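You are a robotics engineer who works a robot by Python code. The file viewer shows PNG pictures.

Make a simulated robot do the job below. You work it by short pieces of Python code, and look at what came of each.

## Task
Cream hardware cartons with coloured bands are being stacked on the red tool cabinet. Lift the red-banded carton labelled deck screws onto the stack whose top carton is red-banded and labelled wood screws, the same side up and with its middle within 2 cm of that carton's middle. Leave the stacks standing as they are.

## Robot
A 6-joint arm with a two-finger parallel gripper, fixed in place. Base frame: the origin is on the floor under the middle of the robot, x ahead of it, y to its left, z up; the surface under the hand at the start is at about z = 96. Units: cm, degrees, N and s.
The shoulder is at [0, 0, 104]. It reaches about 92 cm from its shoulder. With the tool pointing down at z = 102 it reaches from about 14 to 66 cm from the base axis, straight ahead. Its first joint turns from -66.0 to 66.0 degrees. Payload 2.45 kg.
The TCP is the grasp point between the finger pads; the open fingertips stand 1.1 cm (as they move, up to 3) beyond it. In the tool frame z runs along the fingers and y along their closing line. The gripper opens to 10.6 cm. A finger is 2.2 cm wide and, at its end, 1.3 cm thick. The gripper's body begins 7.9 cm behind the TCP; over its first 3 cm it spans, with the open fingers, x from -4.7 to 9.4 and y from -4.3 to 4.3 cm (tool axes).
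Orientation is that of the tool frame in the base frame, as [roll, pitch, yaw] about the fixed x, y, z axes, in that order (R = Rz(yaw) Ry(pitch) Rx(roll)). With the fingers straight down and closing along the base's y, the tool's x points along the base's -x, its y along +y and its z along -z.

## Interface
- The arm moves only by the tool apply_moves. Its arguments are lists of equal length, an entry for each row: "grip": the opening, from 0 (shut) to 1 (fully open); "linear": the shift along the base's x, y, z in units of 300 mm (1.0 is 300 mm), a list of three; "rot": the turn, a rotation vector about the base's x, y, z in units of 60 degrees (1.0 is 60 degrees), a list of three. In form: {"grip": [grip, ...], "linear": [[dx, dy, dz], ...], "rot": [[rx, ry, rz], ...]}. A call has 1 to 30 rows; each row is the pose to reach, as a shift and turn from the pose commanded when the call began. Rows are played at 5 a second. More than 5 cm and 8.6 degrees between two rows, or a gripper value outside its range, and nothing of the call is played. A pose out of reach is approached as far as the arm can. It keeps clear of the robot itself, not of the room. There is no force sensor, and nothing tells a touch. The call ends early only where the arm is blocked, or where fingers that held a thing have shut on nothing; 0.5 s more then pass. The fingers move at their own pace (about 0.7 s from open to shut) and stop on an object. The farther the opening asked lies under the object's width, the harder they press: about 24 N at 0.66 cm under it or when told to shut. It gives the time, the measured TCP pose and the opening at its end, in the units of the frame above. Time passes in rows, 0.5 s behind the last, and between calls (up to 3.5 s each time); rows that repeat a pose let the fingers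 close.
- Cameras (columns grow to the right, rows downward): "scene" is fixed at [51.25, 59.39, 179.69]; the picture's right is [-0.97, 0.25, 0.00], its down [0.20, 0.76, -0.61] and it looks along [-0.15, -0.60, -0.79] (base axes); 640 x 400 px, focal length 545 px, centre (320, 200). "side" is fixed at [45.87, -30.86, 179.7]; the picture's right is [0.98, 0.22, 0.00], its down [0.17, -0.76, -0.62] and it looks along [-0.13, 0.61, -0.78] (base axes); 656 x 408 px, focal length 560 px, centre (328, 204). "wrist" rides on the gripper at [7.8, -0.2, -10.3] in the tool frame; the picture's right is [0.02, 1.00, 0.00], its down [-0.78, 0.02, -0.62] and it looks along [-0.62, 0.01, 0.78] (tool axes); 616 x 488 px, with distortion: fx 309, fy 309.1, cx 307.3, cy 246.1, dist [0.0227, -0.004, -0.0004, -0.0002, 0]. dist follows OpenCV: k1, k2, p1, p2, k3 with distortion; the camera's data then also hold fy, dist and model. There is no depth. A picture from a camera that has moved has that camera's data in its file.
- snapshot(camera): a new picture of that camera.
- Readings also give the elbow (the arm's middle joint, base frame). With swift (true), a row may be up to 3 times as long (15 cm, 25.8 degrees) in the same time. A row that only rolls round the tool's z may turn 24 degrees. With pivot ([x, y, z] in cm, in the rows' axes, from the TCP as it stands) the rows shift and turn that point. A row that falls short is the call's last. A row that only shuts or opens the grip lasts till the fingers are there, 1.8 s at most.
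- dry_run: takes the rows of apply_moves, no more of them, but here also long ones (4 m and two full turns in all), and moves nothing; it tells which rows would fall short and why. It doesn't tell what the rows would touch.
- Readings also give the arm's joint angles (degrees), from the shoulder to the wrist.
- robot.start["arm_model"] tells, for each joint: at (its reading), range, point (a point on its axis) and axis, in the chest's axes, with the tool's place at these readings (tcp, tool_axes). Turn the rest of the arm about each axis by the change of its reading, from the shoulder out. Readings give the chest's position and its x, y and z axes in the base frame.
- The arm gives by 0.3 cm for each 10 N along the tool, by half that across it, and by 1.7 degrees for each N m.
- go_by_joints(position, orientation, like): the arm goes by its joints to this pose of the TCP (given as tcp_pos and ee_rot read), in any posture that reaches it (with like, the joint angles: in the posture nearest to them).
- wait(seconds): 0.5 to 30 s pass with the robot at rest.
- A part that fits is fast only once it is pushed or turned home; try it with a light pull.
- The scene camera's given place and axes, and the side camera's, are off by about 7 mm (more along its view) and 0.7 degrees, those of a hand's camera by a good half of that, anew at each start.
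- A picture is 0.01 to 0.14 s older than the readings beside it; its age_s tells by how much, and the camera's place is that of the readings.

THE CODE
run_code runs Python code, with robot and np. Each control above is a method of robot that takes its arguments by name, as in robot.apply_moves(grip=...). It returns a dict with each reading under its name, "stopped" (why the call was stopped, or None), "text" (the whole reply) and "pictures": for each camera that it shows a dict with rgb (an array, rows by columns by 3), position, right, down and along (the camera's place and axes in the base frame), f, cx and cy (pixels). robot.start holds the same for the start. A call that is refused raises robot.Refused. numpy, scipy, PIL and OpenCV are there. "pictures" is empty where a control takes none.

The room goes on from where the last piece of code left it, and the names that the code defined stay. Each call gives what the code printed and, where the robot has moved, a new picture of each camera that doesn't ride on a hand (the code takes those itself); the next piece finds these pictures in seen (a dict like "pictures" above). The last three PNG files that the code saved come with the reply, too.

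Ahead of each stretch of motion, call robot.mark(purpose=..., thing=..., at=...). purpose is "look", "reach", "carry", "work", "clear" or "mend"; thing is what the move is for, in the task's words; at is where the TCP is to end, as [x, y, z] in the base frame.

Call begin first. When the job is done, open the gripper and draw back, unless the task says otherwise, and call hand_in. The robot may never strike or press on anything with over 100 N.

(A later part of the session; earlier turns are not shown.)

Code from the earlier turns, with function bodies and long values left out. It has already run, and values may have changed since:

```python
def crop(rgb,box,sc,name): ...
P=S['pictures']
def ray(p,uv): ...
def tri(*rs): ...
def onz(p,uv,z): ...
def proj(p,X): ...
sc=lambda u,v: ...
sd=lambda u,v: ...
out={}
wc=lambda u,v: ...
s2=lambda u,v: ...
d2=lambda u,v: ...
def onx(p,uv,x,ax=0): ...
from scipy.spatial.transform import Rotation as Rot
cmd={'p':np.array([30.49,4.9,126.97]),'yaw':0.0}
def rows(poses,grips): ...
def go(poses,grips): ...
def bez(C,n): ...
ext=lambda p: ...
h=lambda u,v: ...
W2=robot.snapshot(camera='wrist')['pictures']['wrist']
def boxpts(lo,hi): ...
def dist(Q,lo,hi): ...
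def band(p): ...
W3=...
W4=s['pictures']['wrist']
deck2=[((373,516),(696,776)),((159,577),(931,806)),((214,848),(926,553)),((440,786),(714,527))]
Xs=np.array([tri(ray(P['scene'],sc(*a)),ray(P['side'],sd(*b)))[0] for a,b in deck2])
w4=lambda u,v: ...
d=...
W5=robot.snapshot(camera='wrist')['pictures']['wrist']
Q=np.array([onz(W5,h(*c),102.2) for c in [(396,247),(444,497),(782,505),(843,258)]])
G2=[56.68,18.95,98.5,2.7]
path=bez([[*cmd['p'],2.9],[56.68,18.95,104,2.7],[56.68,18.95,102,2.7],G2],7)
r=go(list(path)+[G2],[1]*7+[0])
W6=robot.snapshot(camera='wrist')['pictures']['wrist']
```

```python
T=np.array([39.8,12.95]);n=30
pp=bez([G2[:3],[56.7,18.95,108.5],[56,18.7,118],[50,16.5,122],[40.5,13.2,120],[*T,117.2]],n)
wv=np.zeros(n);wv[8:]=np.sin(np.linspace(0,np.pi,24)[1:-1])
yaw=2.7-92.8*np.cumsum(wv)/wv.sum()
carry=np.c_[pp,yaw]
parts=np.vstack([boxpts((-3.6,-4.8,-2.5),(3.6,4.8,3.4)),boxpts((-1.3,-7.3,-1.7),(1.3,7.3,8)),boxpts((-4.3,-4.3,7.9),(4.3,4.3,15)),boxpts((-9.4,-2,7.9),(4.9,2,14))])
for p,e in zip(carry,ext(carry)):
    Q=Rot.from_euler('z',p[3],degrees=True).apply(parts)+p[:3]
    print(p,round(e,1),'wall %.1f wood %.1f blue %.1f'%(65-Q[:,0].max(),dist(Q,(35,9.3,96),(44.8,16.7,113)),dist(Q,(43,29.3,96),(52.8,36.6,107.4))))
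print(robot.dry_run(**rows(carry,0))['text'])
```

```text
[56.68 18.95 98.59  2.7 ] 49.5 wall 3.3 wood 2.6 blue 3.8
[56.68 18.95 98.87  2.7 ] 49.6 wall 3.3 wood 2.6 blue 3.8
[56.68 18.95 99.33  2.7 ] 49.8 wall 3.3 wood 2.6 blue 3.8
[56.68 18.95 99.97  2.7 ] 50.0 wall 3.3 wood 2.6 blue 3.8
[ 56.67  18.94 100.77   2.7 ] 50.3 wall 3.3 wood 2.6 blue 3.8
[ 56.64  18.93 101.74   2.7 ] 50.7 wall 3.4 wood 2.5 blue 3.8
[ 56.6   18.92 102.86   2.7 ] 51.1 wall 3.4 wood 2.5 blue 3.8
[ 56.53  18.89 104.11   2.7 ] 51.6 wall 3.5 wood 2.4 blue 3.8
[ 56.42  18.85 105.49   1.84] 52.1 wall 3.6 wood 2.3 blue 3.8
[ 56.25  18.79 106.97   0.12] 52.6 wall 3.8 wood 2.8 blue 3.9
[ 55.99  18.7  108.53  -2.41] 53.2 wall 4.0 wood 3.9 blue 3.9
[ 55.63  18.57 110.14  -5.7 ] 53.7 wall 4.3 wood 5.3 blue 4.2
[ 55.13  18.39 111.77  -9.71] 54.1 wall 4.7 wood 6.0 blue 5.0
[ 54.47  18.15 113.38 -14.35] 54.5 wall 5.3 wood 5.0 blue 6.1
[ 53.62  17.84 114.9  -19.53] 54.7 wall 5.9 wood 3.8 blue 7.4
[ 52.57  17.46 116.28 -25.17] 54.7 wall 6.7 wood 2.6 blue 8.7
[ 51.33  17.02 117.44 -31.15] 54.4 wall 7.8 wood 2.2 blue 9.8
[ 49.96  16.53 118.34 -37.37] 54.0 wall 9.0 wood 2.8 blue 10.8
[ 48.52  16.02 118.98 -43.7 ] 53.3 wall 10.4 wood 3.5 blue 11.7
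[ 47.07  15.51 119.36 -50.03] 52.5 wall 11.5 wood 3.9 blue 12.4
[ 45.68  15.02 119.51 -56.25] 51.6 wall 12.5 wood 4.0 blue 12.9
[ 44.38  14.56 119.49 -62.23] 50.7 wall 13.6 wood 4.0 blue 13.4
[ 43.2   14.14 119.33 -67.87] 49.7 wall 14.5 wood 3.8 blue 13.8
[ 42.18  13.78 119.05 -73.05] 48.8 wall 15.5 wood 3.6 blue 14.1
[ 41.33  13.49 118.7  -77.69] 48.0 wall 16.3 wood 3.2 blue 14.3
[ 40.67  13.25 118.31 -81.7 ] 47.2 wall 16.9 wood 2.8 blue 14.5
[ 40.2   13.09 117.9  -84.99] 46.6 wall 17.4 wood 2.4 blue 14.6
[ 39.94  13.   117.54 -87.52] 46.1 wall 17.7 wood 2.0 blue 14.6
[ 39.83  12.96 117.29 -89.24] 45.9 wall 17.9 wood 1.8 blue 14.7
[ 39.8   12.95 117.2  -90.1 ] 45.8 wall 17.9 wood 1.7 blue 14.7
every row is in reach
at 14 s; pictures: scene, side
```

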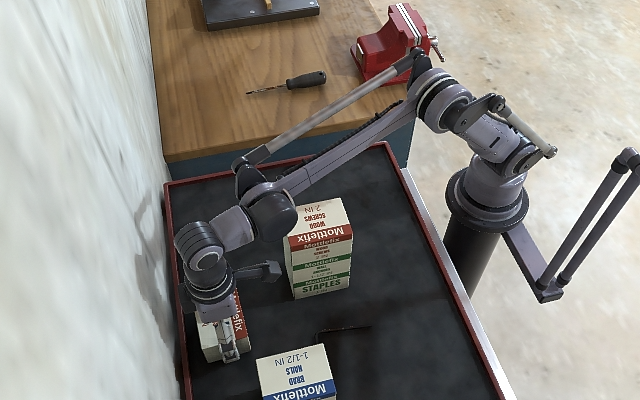

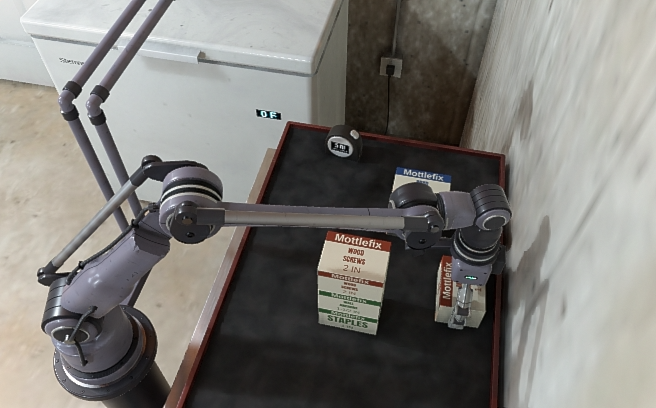

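```python
robot.mark(purpose='carry',thing='red-banded carton labelled deck screws',at=[39.8,12.95,115.3])
r=go(carry,0)
W7=robot.snapshot(camera='wrist')['pictures']['wrist']
print(band(W6),band(W7))
crop(W7['rgb'],(0,0,616,488),2,'c.png')
A=robot.snapshot(camera='scene')['pictures']['scene'];B=robot.snapshot(camera='side')['pictures']['side']
crop(A['rgb'],(240,130,400,310),6,'a.png');crop(B['rgb'],(280,170,440,350),6,'b.png')
```

```text
time_s: 20.4
tcp_pos: [39.78, 13.01, 117.15]
ee_rot: [-179.9, -0.1, 90.2]
gripper_width: 9.49
joint angles: [-18.0, 6.3, 0.0, 80.5, 0.1, 90.0, 107.8]
elbow: [3.21, 0.92, 135.11]
joints allow a turn about the tool's z of: [60.0, -280.0]
chest position: [-0.02, -0.04, 104.13]
chest axes: [[1.0, 0.0, 0.0], [0.0, 1.0, 0.0], [0.0, 0.0, 1.0]]
stopped: None
(array([ 80.74, 107.22]), np.int64(11282)) (array([ 79.92, 108.34]), np.int64(11216))
at 20 s; pictures: scene, side, c.png, a.png, b.png
```

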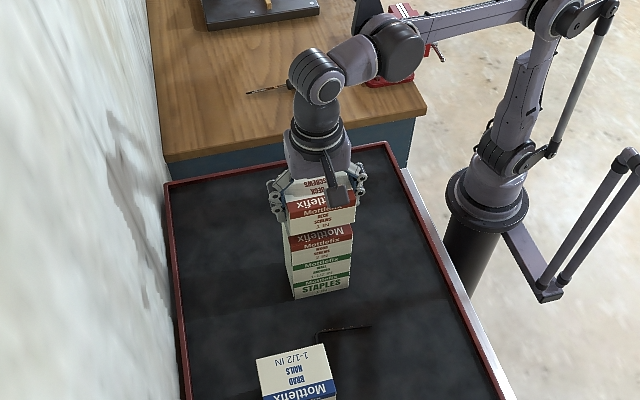

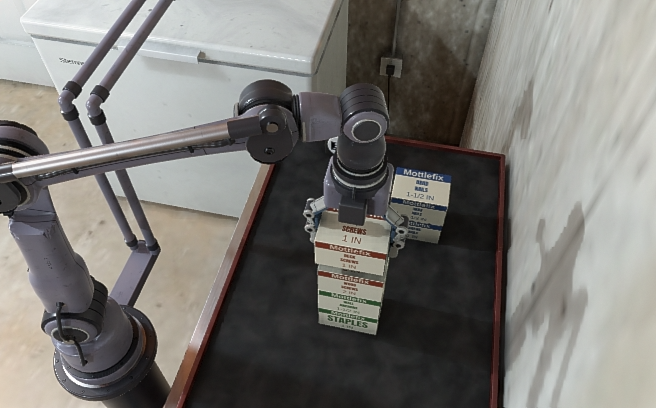

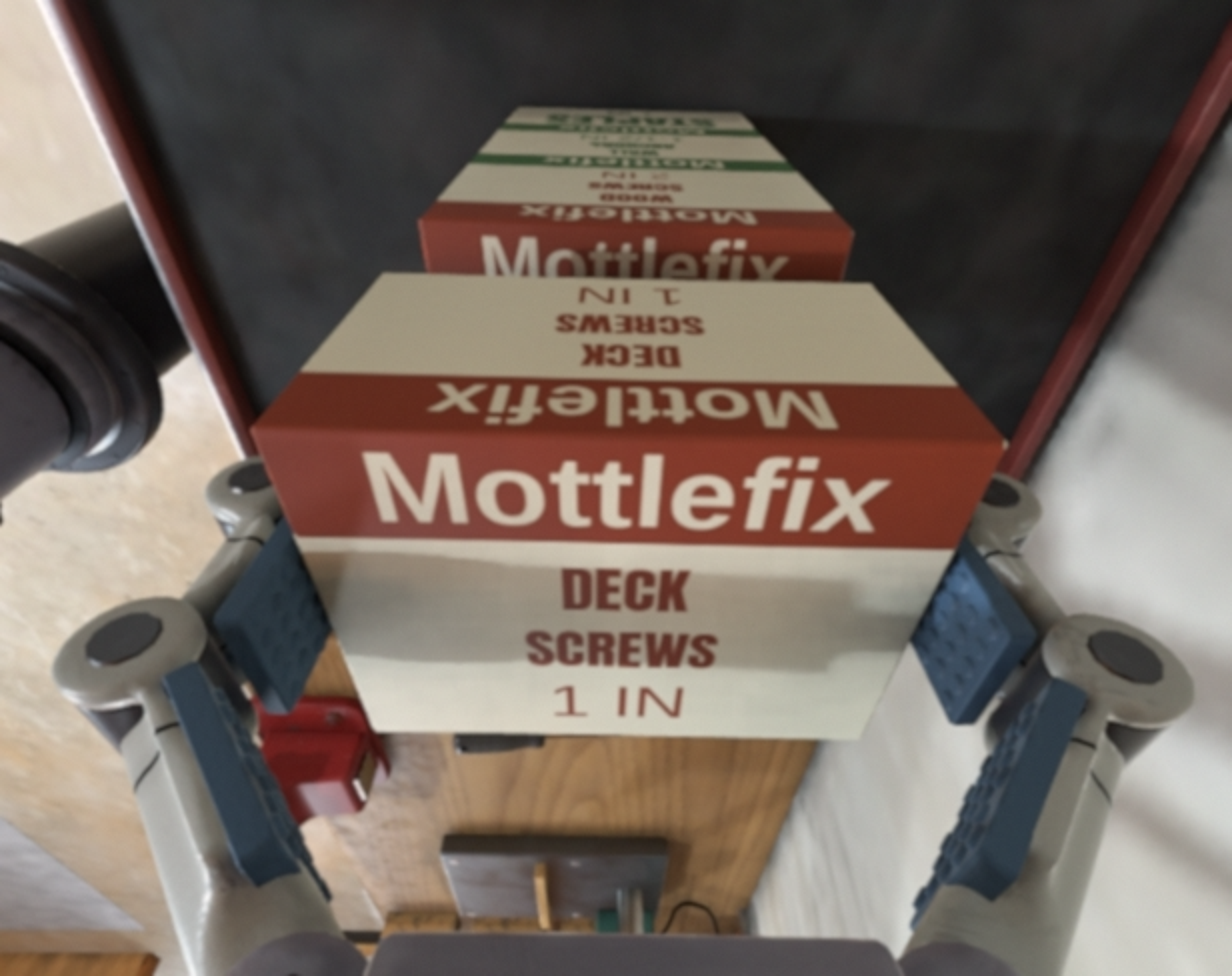

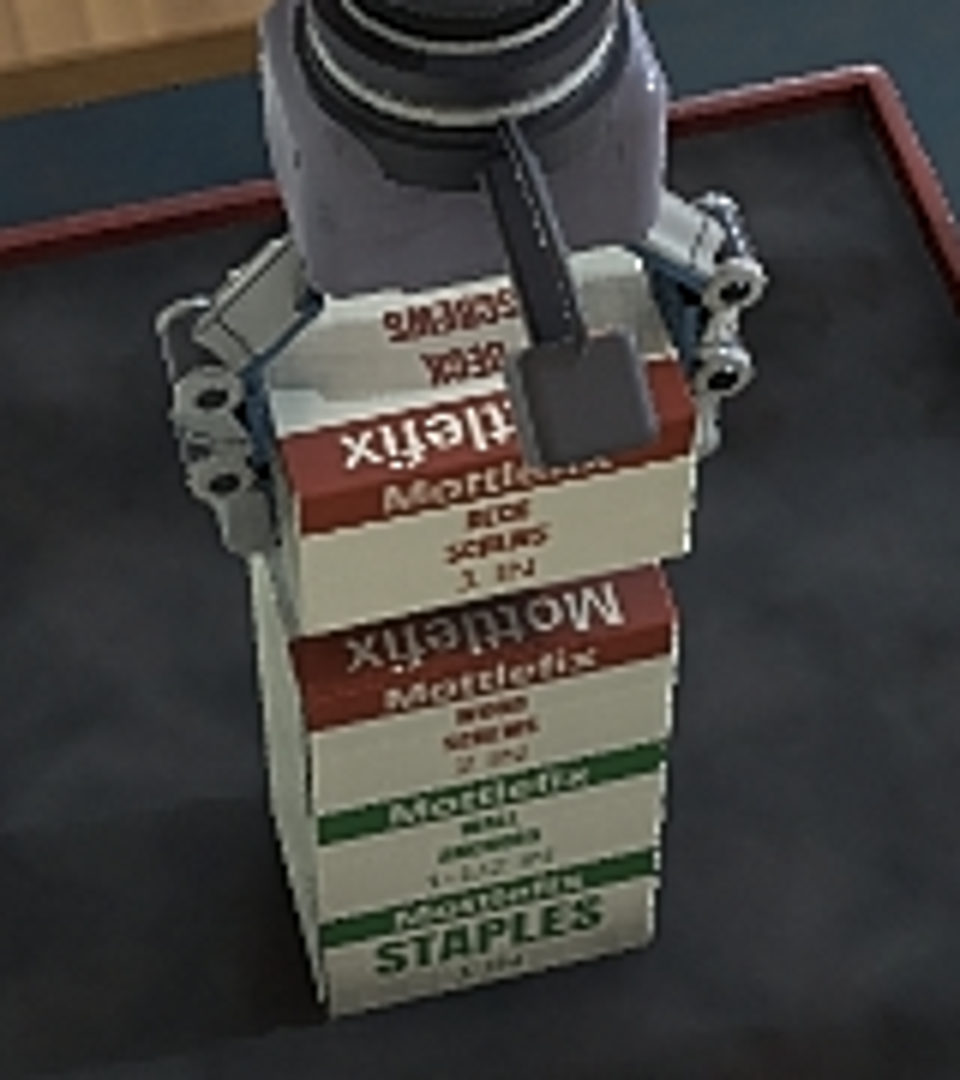

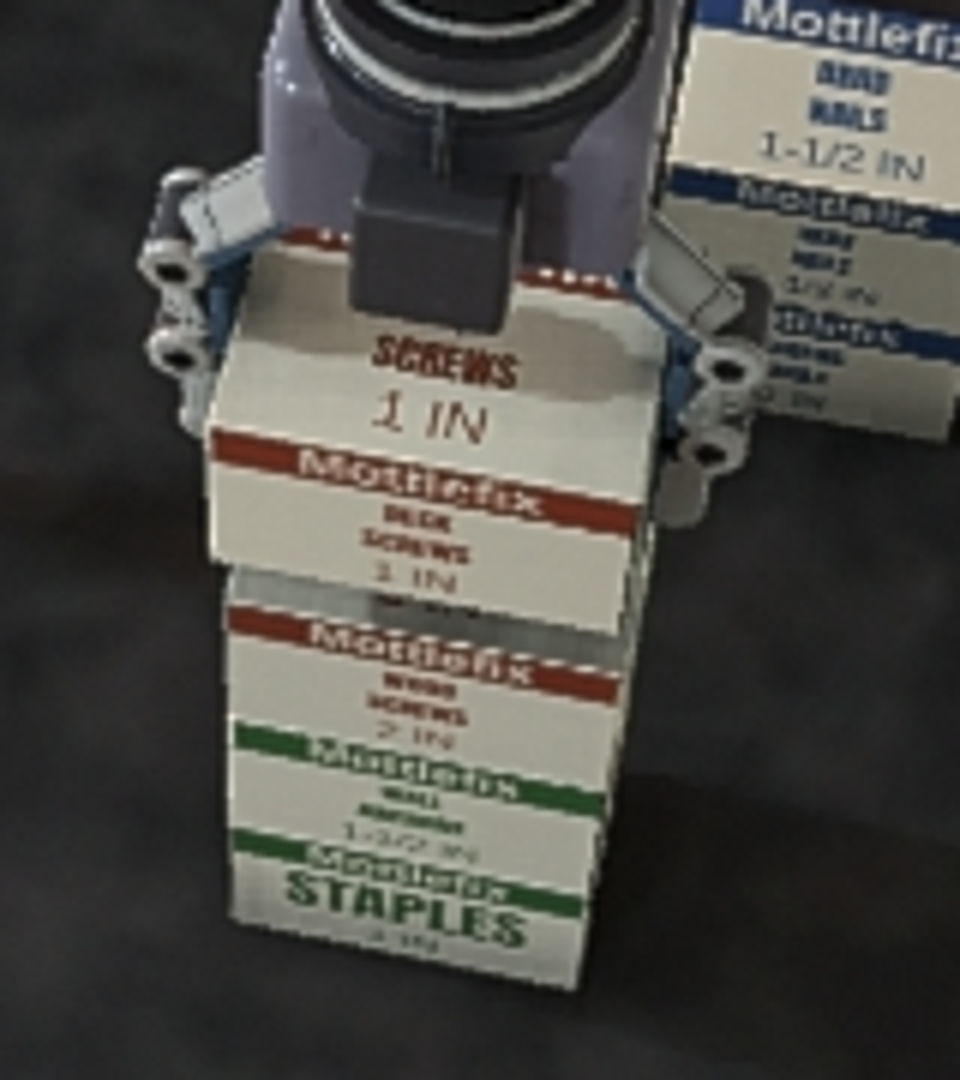

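```python
def edge(p,a,b,L=9.5):
    z0=p['position'][2]
    A_,B_=onz(p,h(*a),z0-10),onz(p,h(*b),z0-10)
    z=z0-10*L/np.linalg.norm(A_-B_)
    A_,B_=onz(p,h(*a),z),onz(p,h(*b),z);d=B_-A_
    return (A_+B_)/2,np.degrees(np.arctan2(d[1],d[0])).round(1)
print('wood top',edge(W7,(417,220),(855,231)))
print('deck bot',edge(W7,(383,272),(871,283)))
print('deck top',edge(W7,(250,428),(1008,444)))
print('stack bot',edge(W7,(518,107),(740,112)))
a6=lambda u,v:(240+u/6,130+v/6);b6=lambda u,v:(280+u/6,170+v/6)
for z in (114.5,114.8,115.1):
    Q=np.array([onz(A,a6(301,637),z),onz(A,a6(690,552),z),onz(B,b6(210,560),z),onz(B,b6(620,636),z)]);print(z,Q.mean(0),Q[:2,1].mean()-Q[2:,1].mean())
```

```text
wood top (array([ 40.28,  17.  , 113.24]), np.float64(-0.1))
deck bot (array([ 40.07,  16.6 , 115.32]), np.float64(0.0))
deck top (array([ 40.03,  16.53, 120.85]), np.float64(-0.1))
stack bot (array([40.42, 17.15, 96.32]), np.float64(0.2))
114.5 [ 39.72  12.42 114.5 ] 6.06987393884468
114.8 [ 39.76  12.43 114.8 ] 6.457236816069631
115.1 [ 39.8   12.44 115.1 ] 6.84459969329458
at 20 s; pictures: none, as the robot has not moved
```

```python
PL=[40.0,13.32,115.05,-90.1]
robot.mark(purpose='carry',thing='red-banded carton labelled deck screws',at=PL[:3])
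path=bez([[*cmd['p'],-90.1],[40.0,13.32,116.6,-90.1],[40.0,13.32,116,-90.1],PL],6)
r=go(path,0)
W8=robot.snapshot(camera='wrist')['pictures']['wrist']
crop(W8['rgb'],(0,0,616,488),2,'c.png')
A=robot.snapshot(camera='scene')['pictures']['scene'];B=robot.snapshot(camera='side')['pictures']['side']
crop(A['rgb'],(240,130,400,310),6,'a.png');crop(B['rgb'],(280,170,440,350),6,'b.png')
```

```text
time_s: 22.0
tcp_pos: [39.99, 13.27, 114.95]
ee_rot: [-179.9, -0.1, 89.6]
gripper_width: 9.49
joint angles: [-18.4, 6.4, 0.0, 84.8, 0.1, 90.0, 108.6]
elbow: [3.21, 0.92, 135.11]
joints allow a turn about the tool's z of: [60.0, -280.0]
chest position: [-0.02, -0.04, 104.13]
chest axes: [[1.0, 0.0, 0.0], [0.0, 1.0, 0.0], [0.0, 0.0, 1.0]]
stopped: None
at 22 s; pictures: scene, side, c.png, a.png, b.png
```

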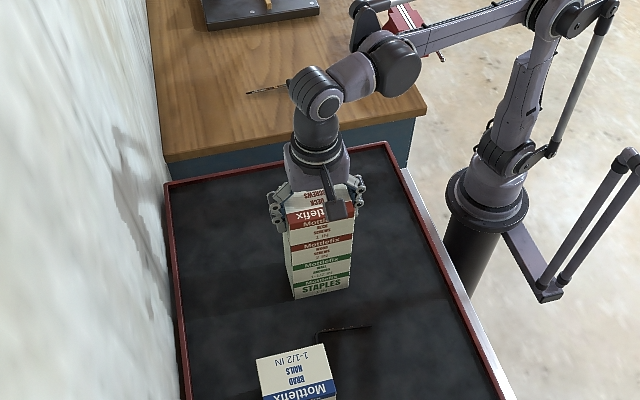

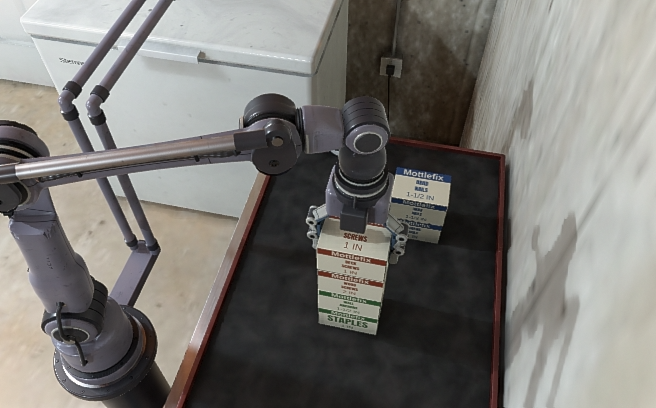

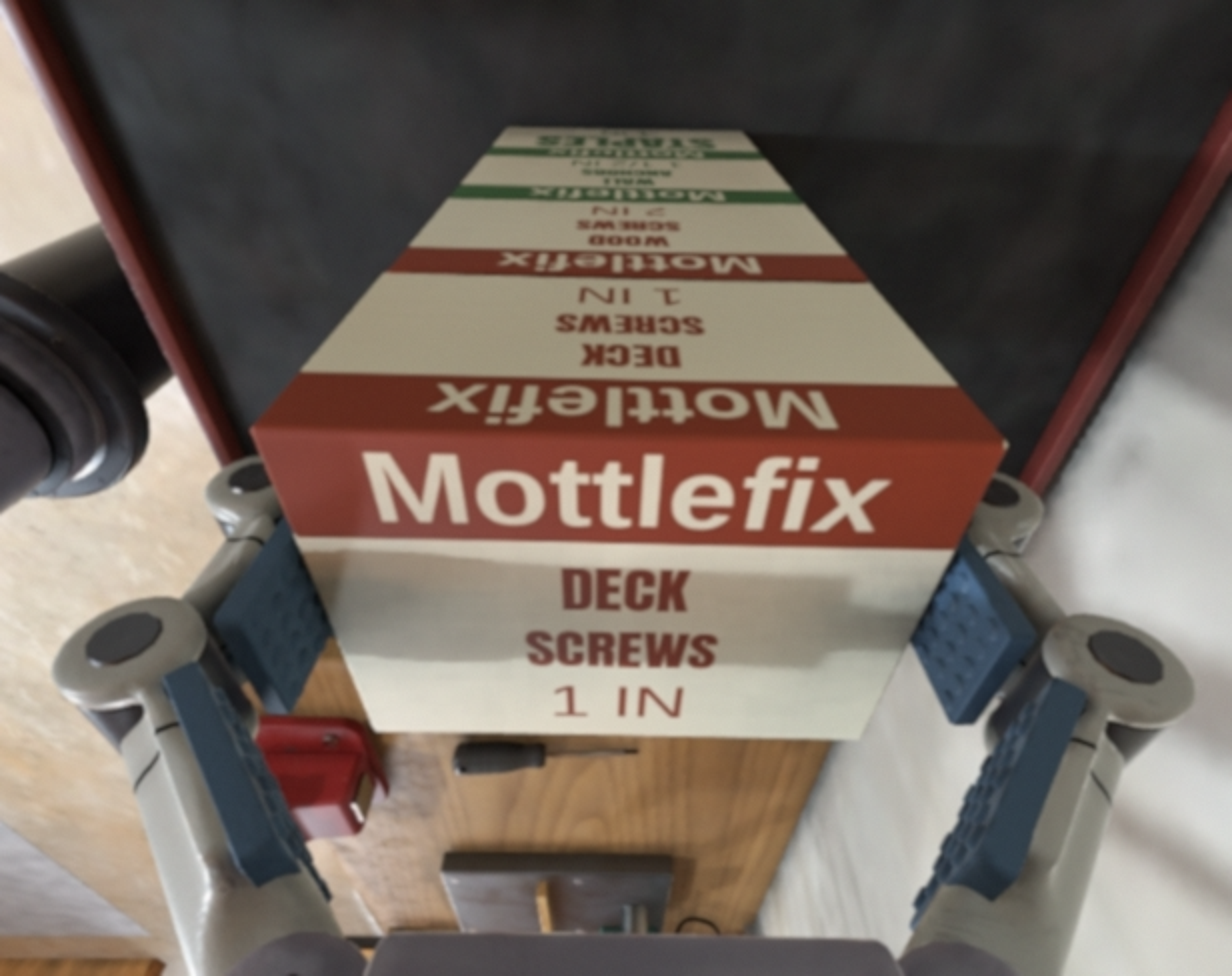

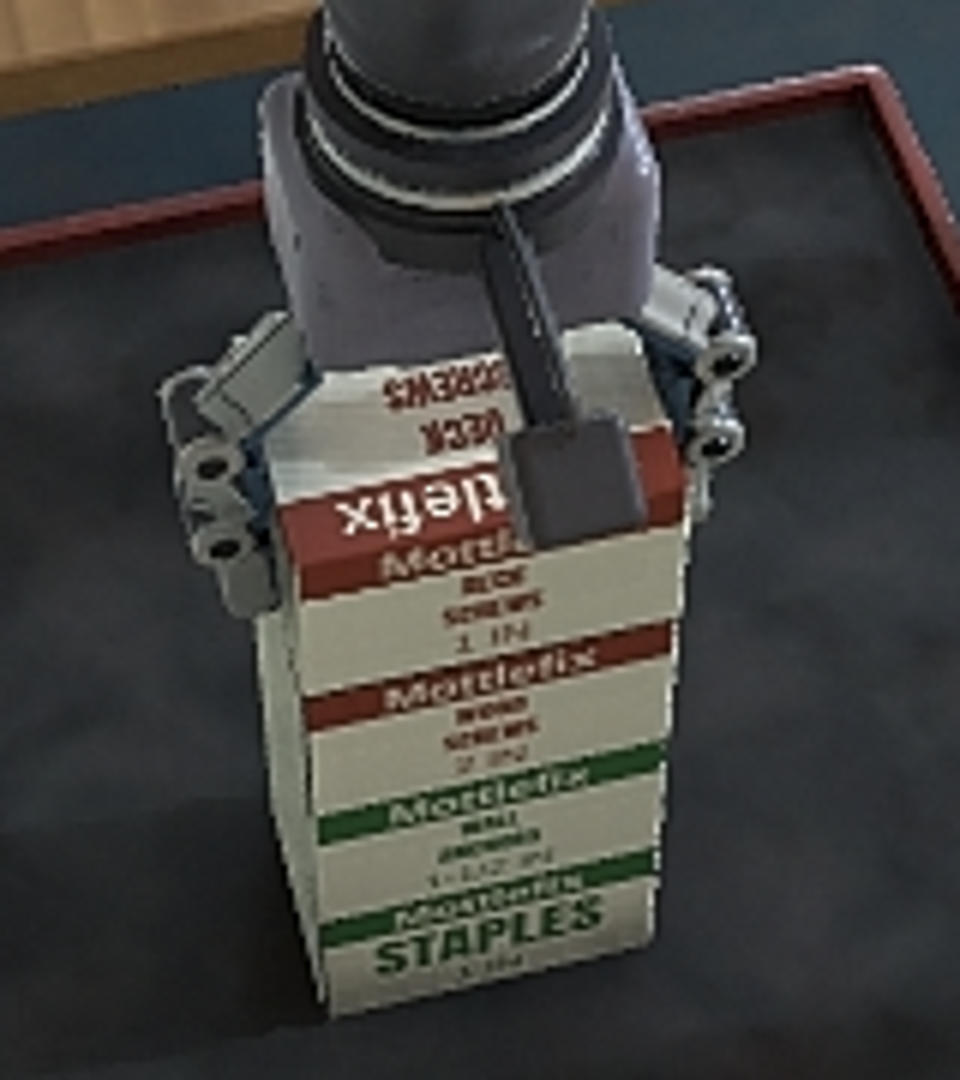

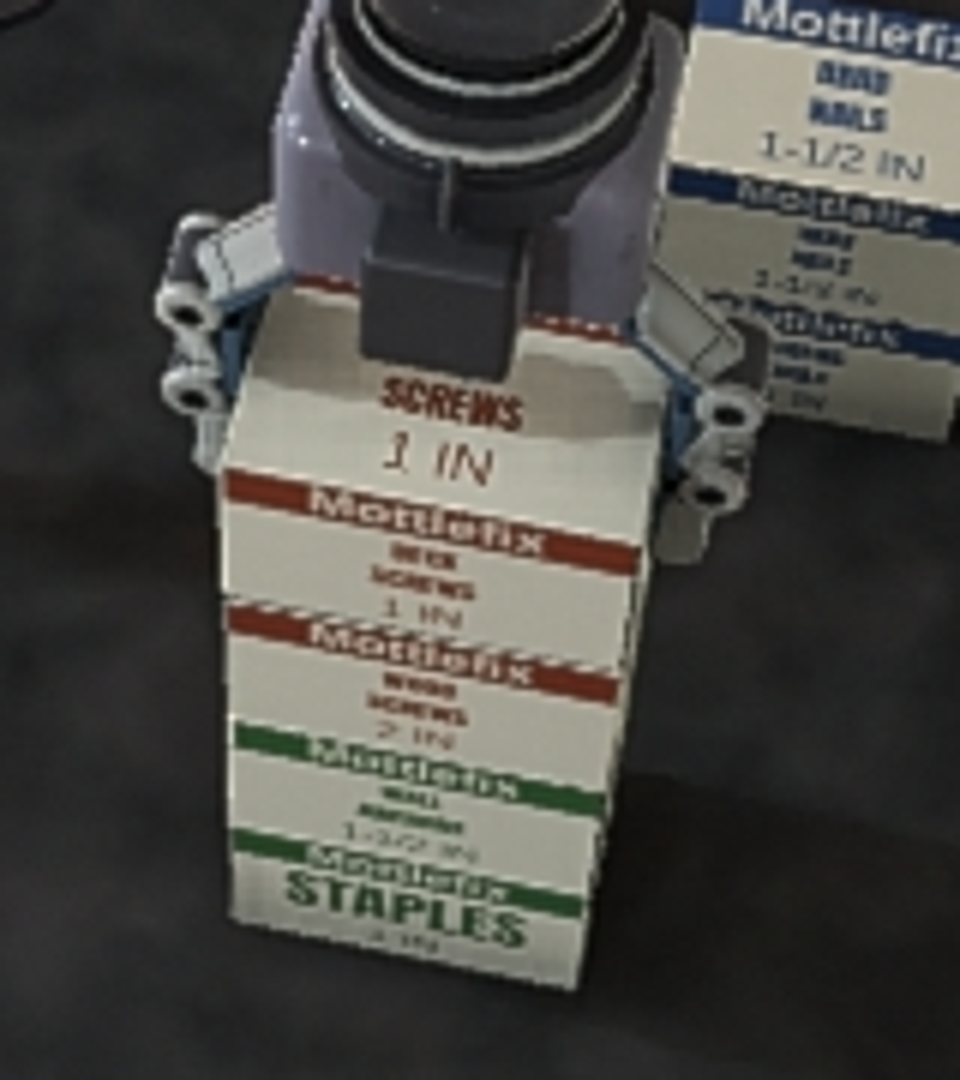

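```python
UP=[39.0,13.0,128.0,-90.1]
robot.mark(purpose='clear',thing='red-banded carton labelled deck screws',at=UP[:3])
r=go([PL],1)
if r['gripper_width']>10.4:
    r=go(bez([PL,[40,13.32,121,-90.1],[40,13.32,125,-90.1],UP],9),1)
W9=robot.snapshot(camera='wrist')['pictures']['wrist']
crop(W9['rgb'],(0,0,616,488),2,'c.png')
A=robot.snapshot(camera='scene')['pictures']['scene'];B=robot.snapshot(camera='side')['pictures']['side']
crop(A['rgb'],(240,130,400,310),6,'a.png');crop(B['rgb'],(280,170,440,350),6,'b.png')
```

```text
time_s: 22.5
tcp_pos: [39.99, 13.27, 114.97]
ee_rot: [-179.9, -0.1, 89.6]
gripper_width: 10.59
joint angles: [-18.4, 6.4, 0.0, 84.7, 0.1, 90.0, 108.6]
elbow: [3.21, 0.92, 135.11]
joints allow a turn about the tool's z of: [60.0, -280.0]
chest position: [-0.02, -0.04, 104.13]
chest axes: [[1.0, 0.0, 0.0], [0.0, 1.0, 0.0], [0.0, 0.0, 1.0]]
stopped: None
time_s: 24.6
tcp_pos: [39.0, 12.96, 127.99]
ee_rot: [-179.9, -0.1, 89.6]
gripper_width: 10.59
joint angles: [-18.3, 13.7, 0.0, 55.6, 0.1, 90.0, 108.6]
elbow: [7.08, 2.22, 134.46]
joints allow a turn about the tool's z of: [60.0, -280.0]
chest position: [-0.02, -0.04, 104.13]
chest axes: [[1.0, 0.0, 0.0], [0.0, 1.0, 0.0], [0.0, 0.0, 1.0]]
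stopped: None
at 25 s; pictures: scene, side, c.png, a.png, b.png
```

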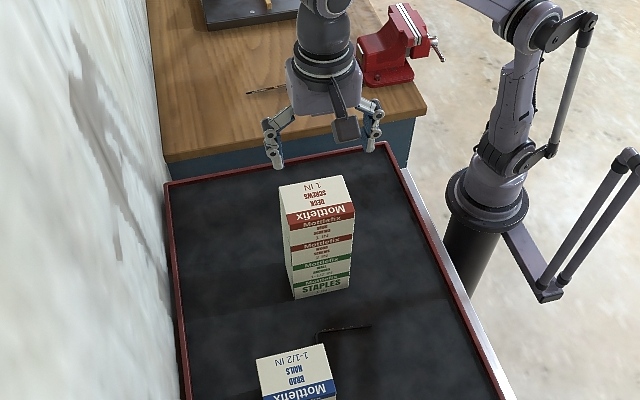

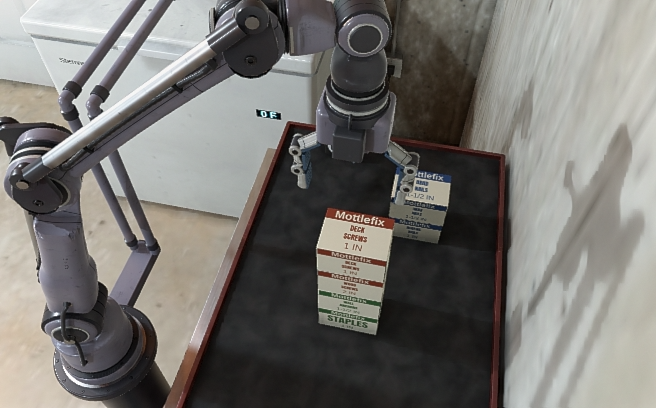

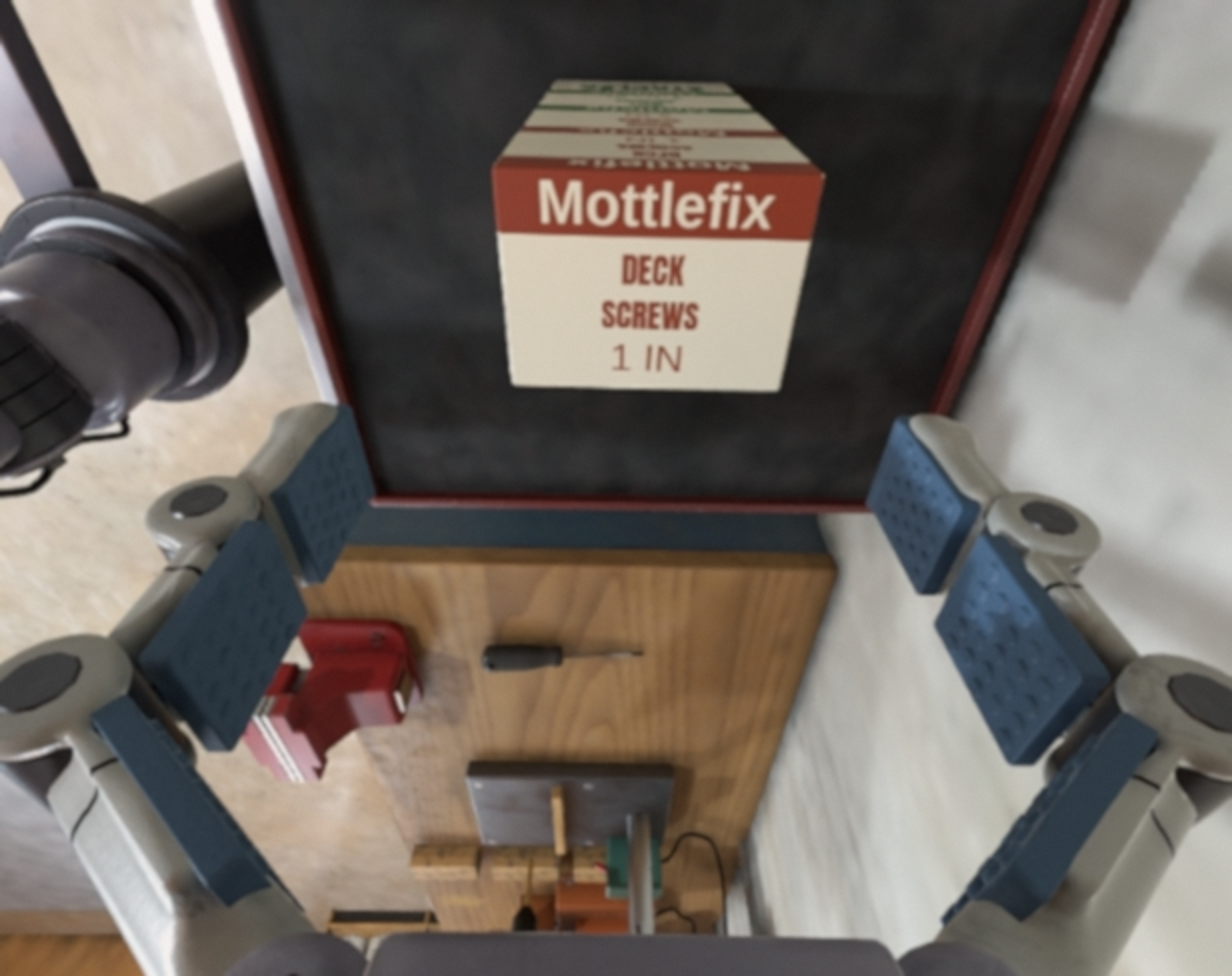

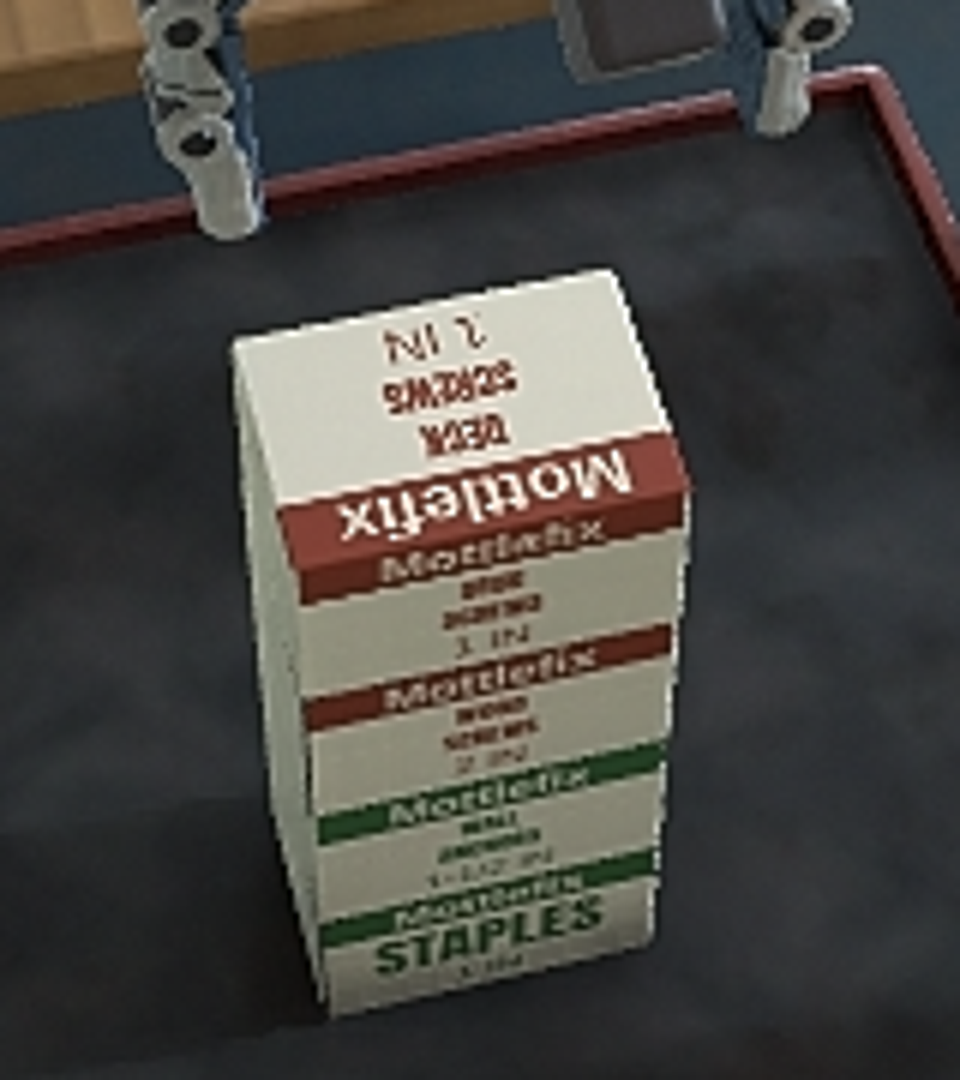

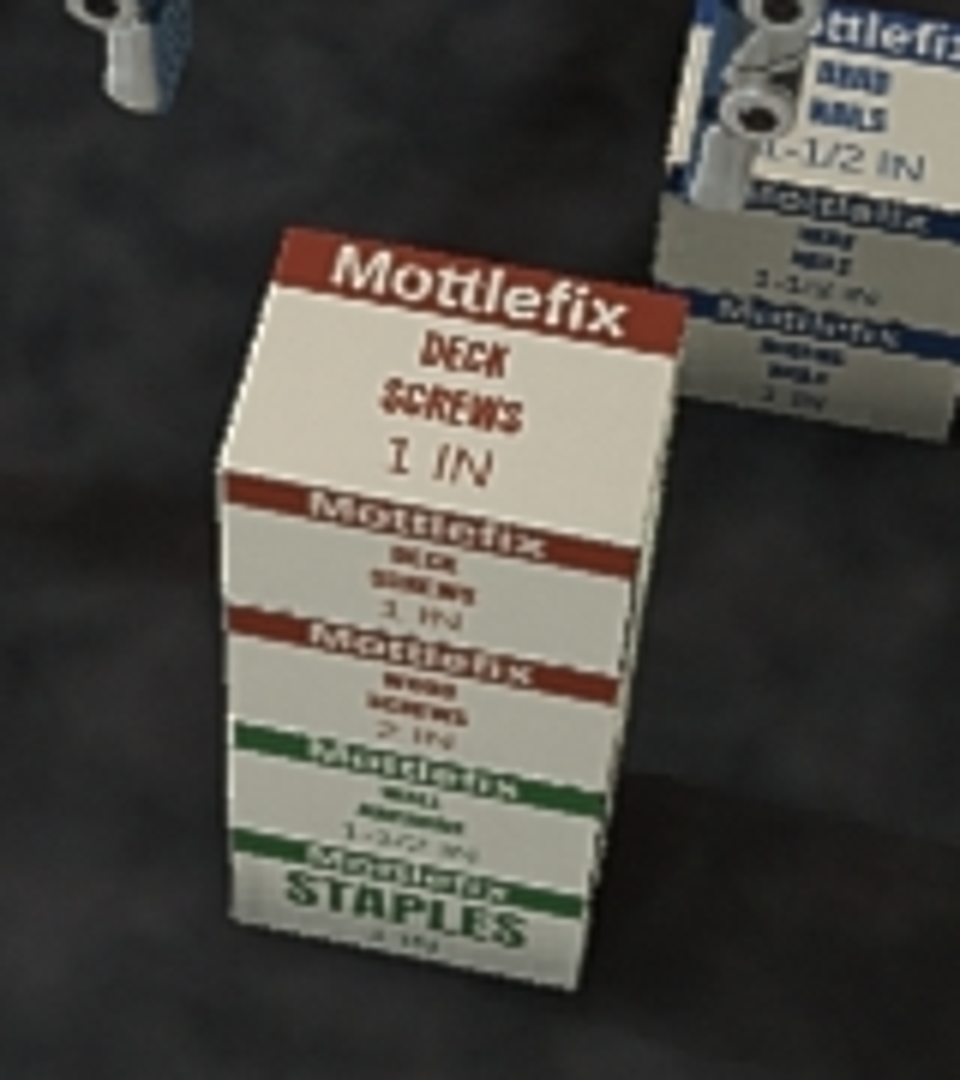

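```python
L=[((613,268),(221,467)),((231,342),(641,548)),((298,570),(688,297)),((690,487),(286,226))]
Xs=np.array([tri(ray(A,a6(*a)),ray(B,b6(*b)))[0] for a,b in L])
print(Xs,Xs.mean(0)-out['wood'].mean(0))
```

```text
[[ 35.26   9.37 118.44]
 [ 44.71   9.28 118.39]
 [ 44.66  16.26 118.35]
 [ 35.27  16.27 118.41]] [-0.05  0.    5.44]
at 25 s; pictures: none, as the robot has not moved
```

Request:
hand_in()

```text
Handed in.
```

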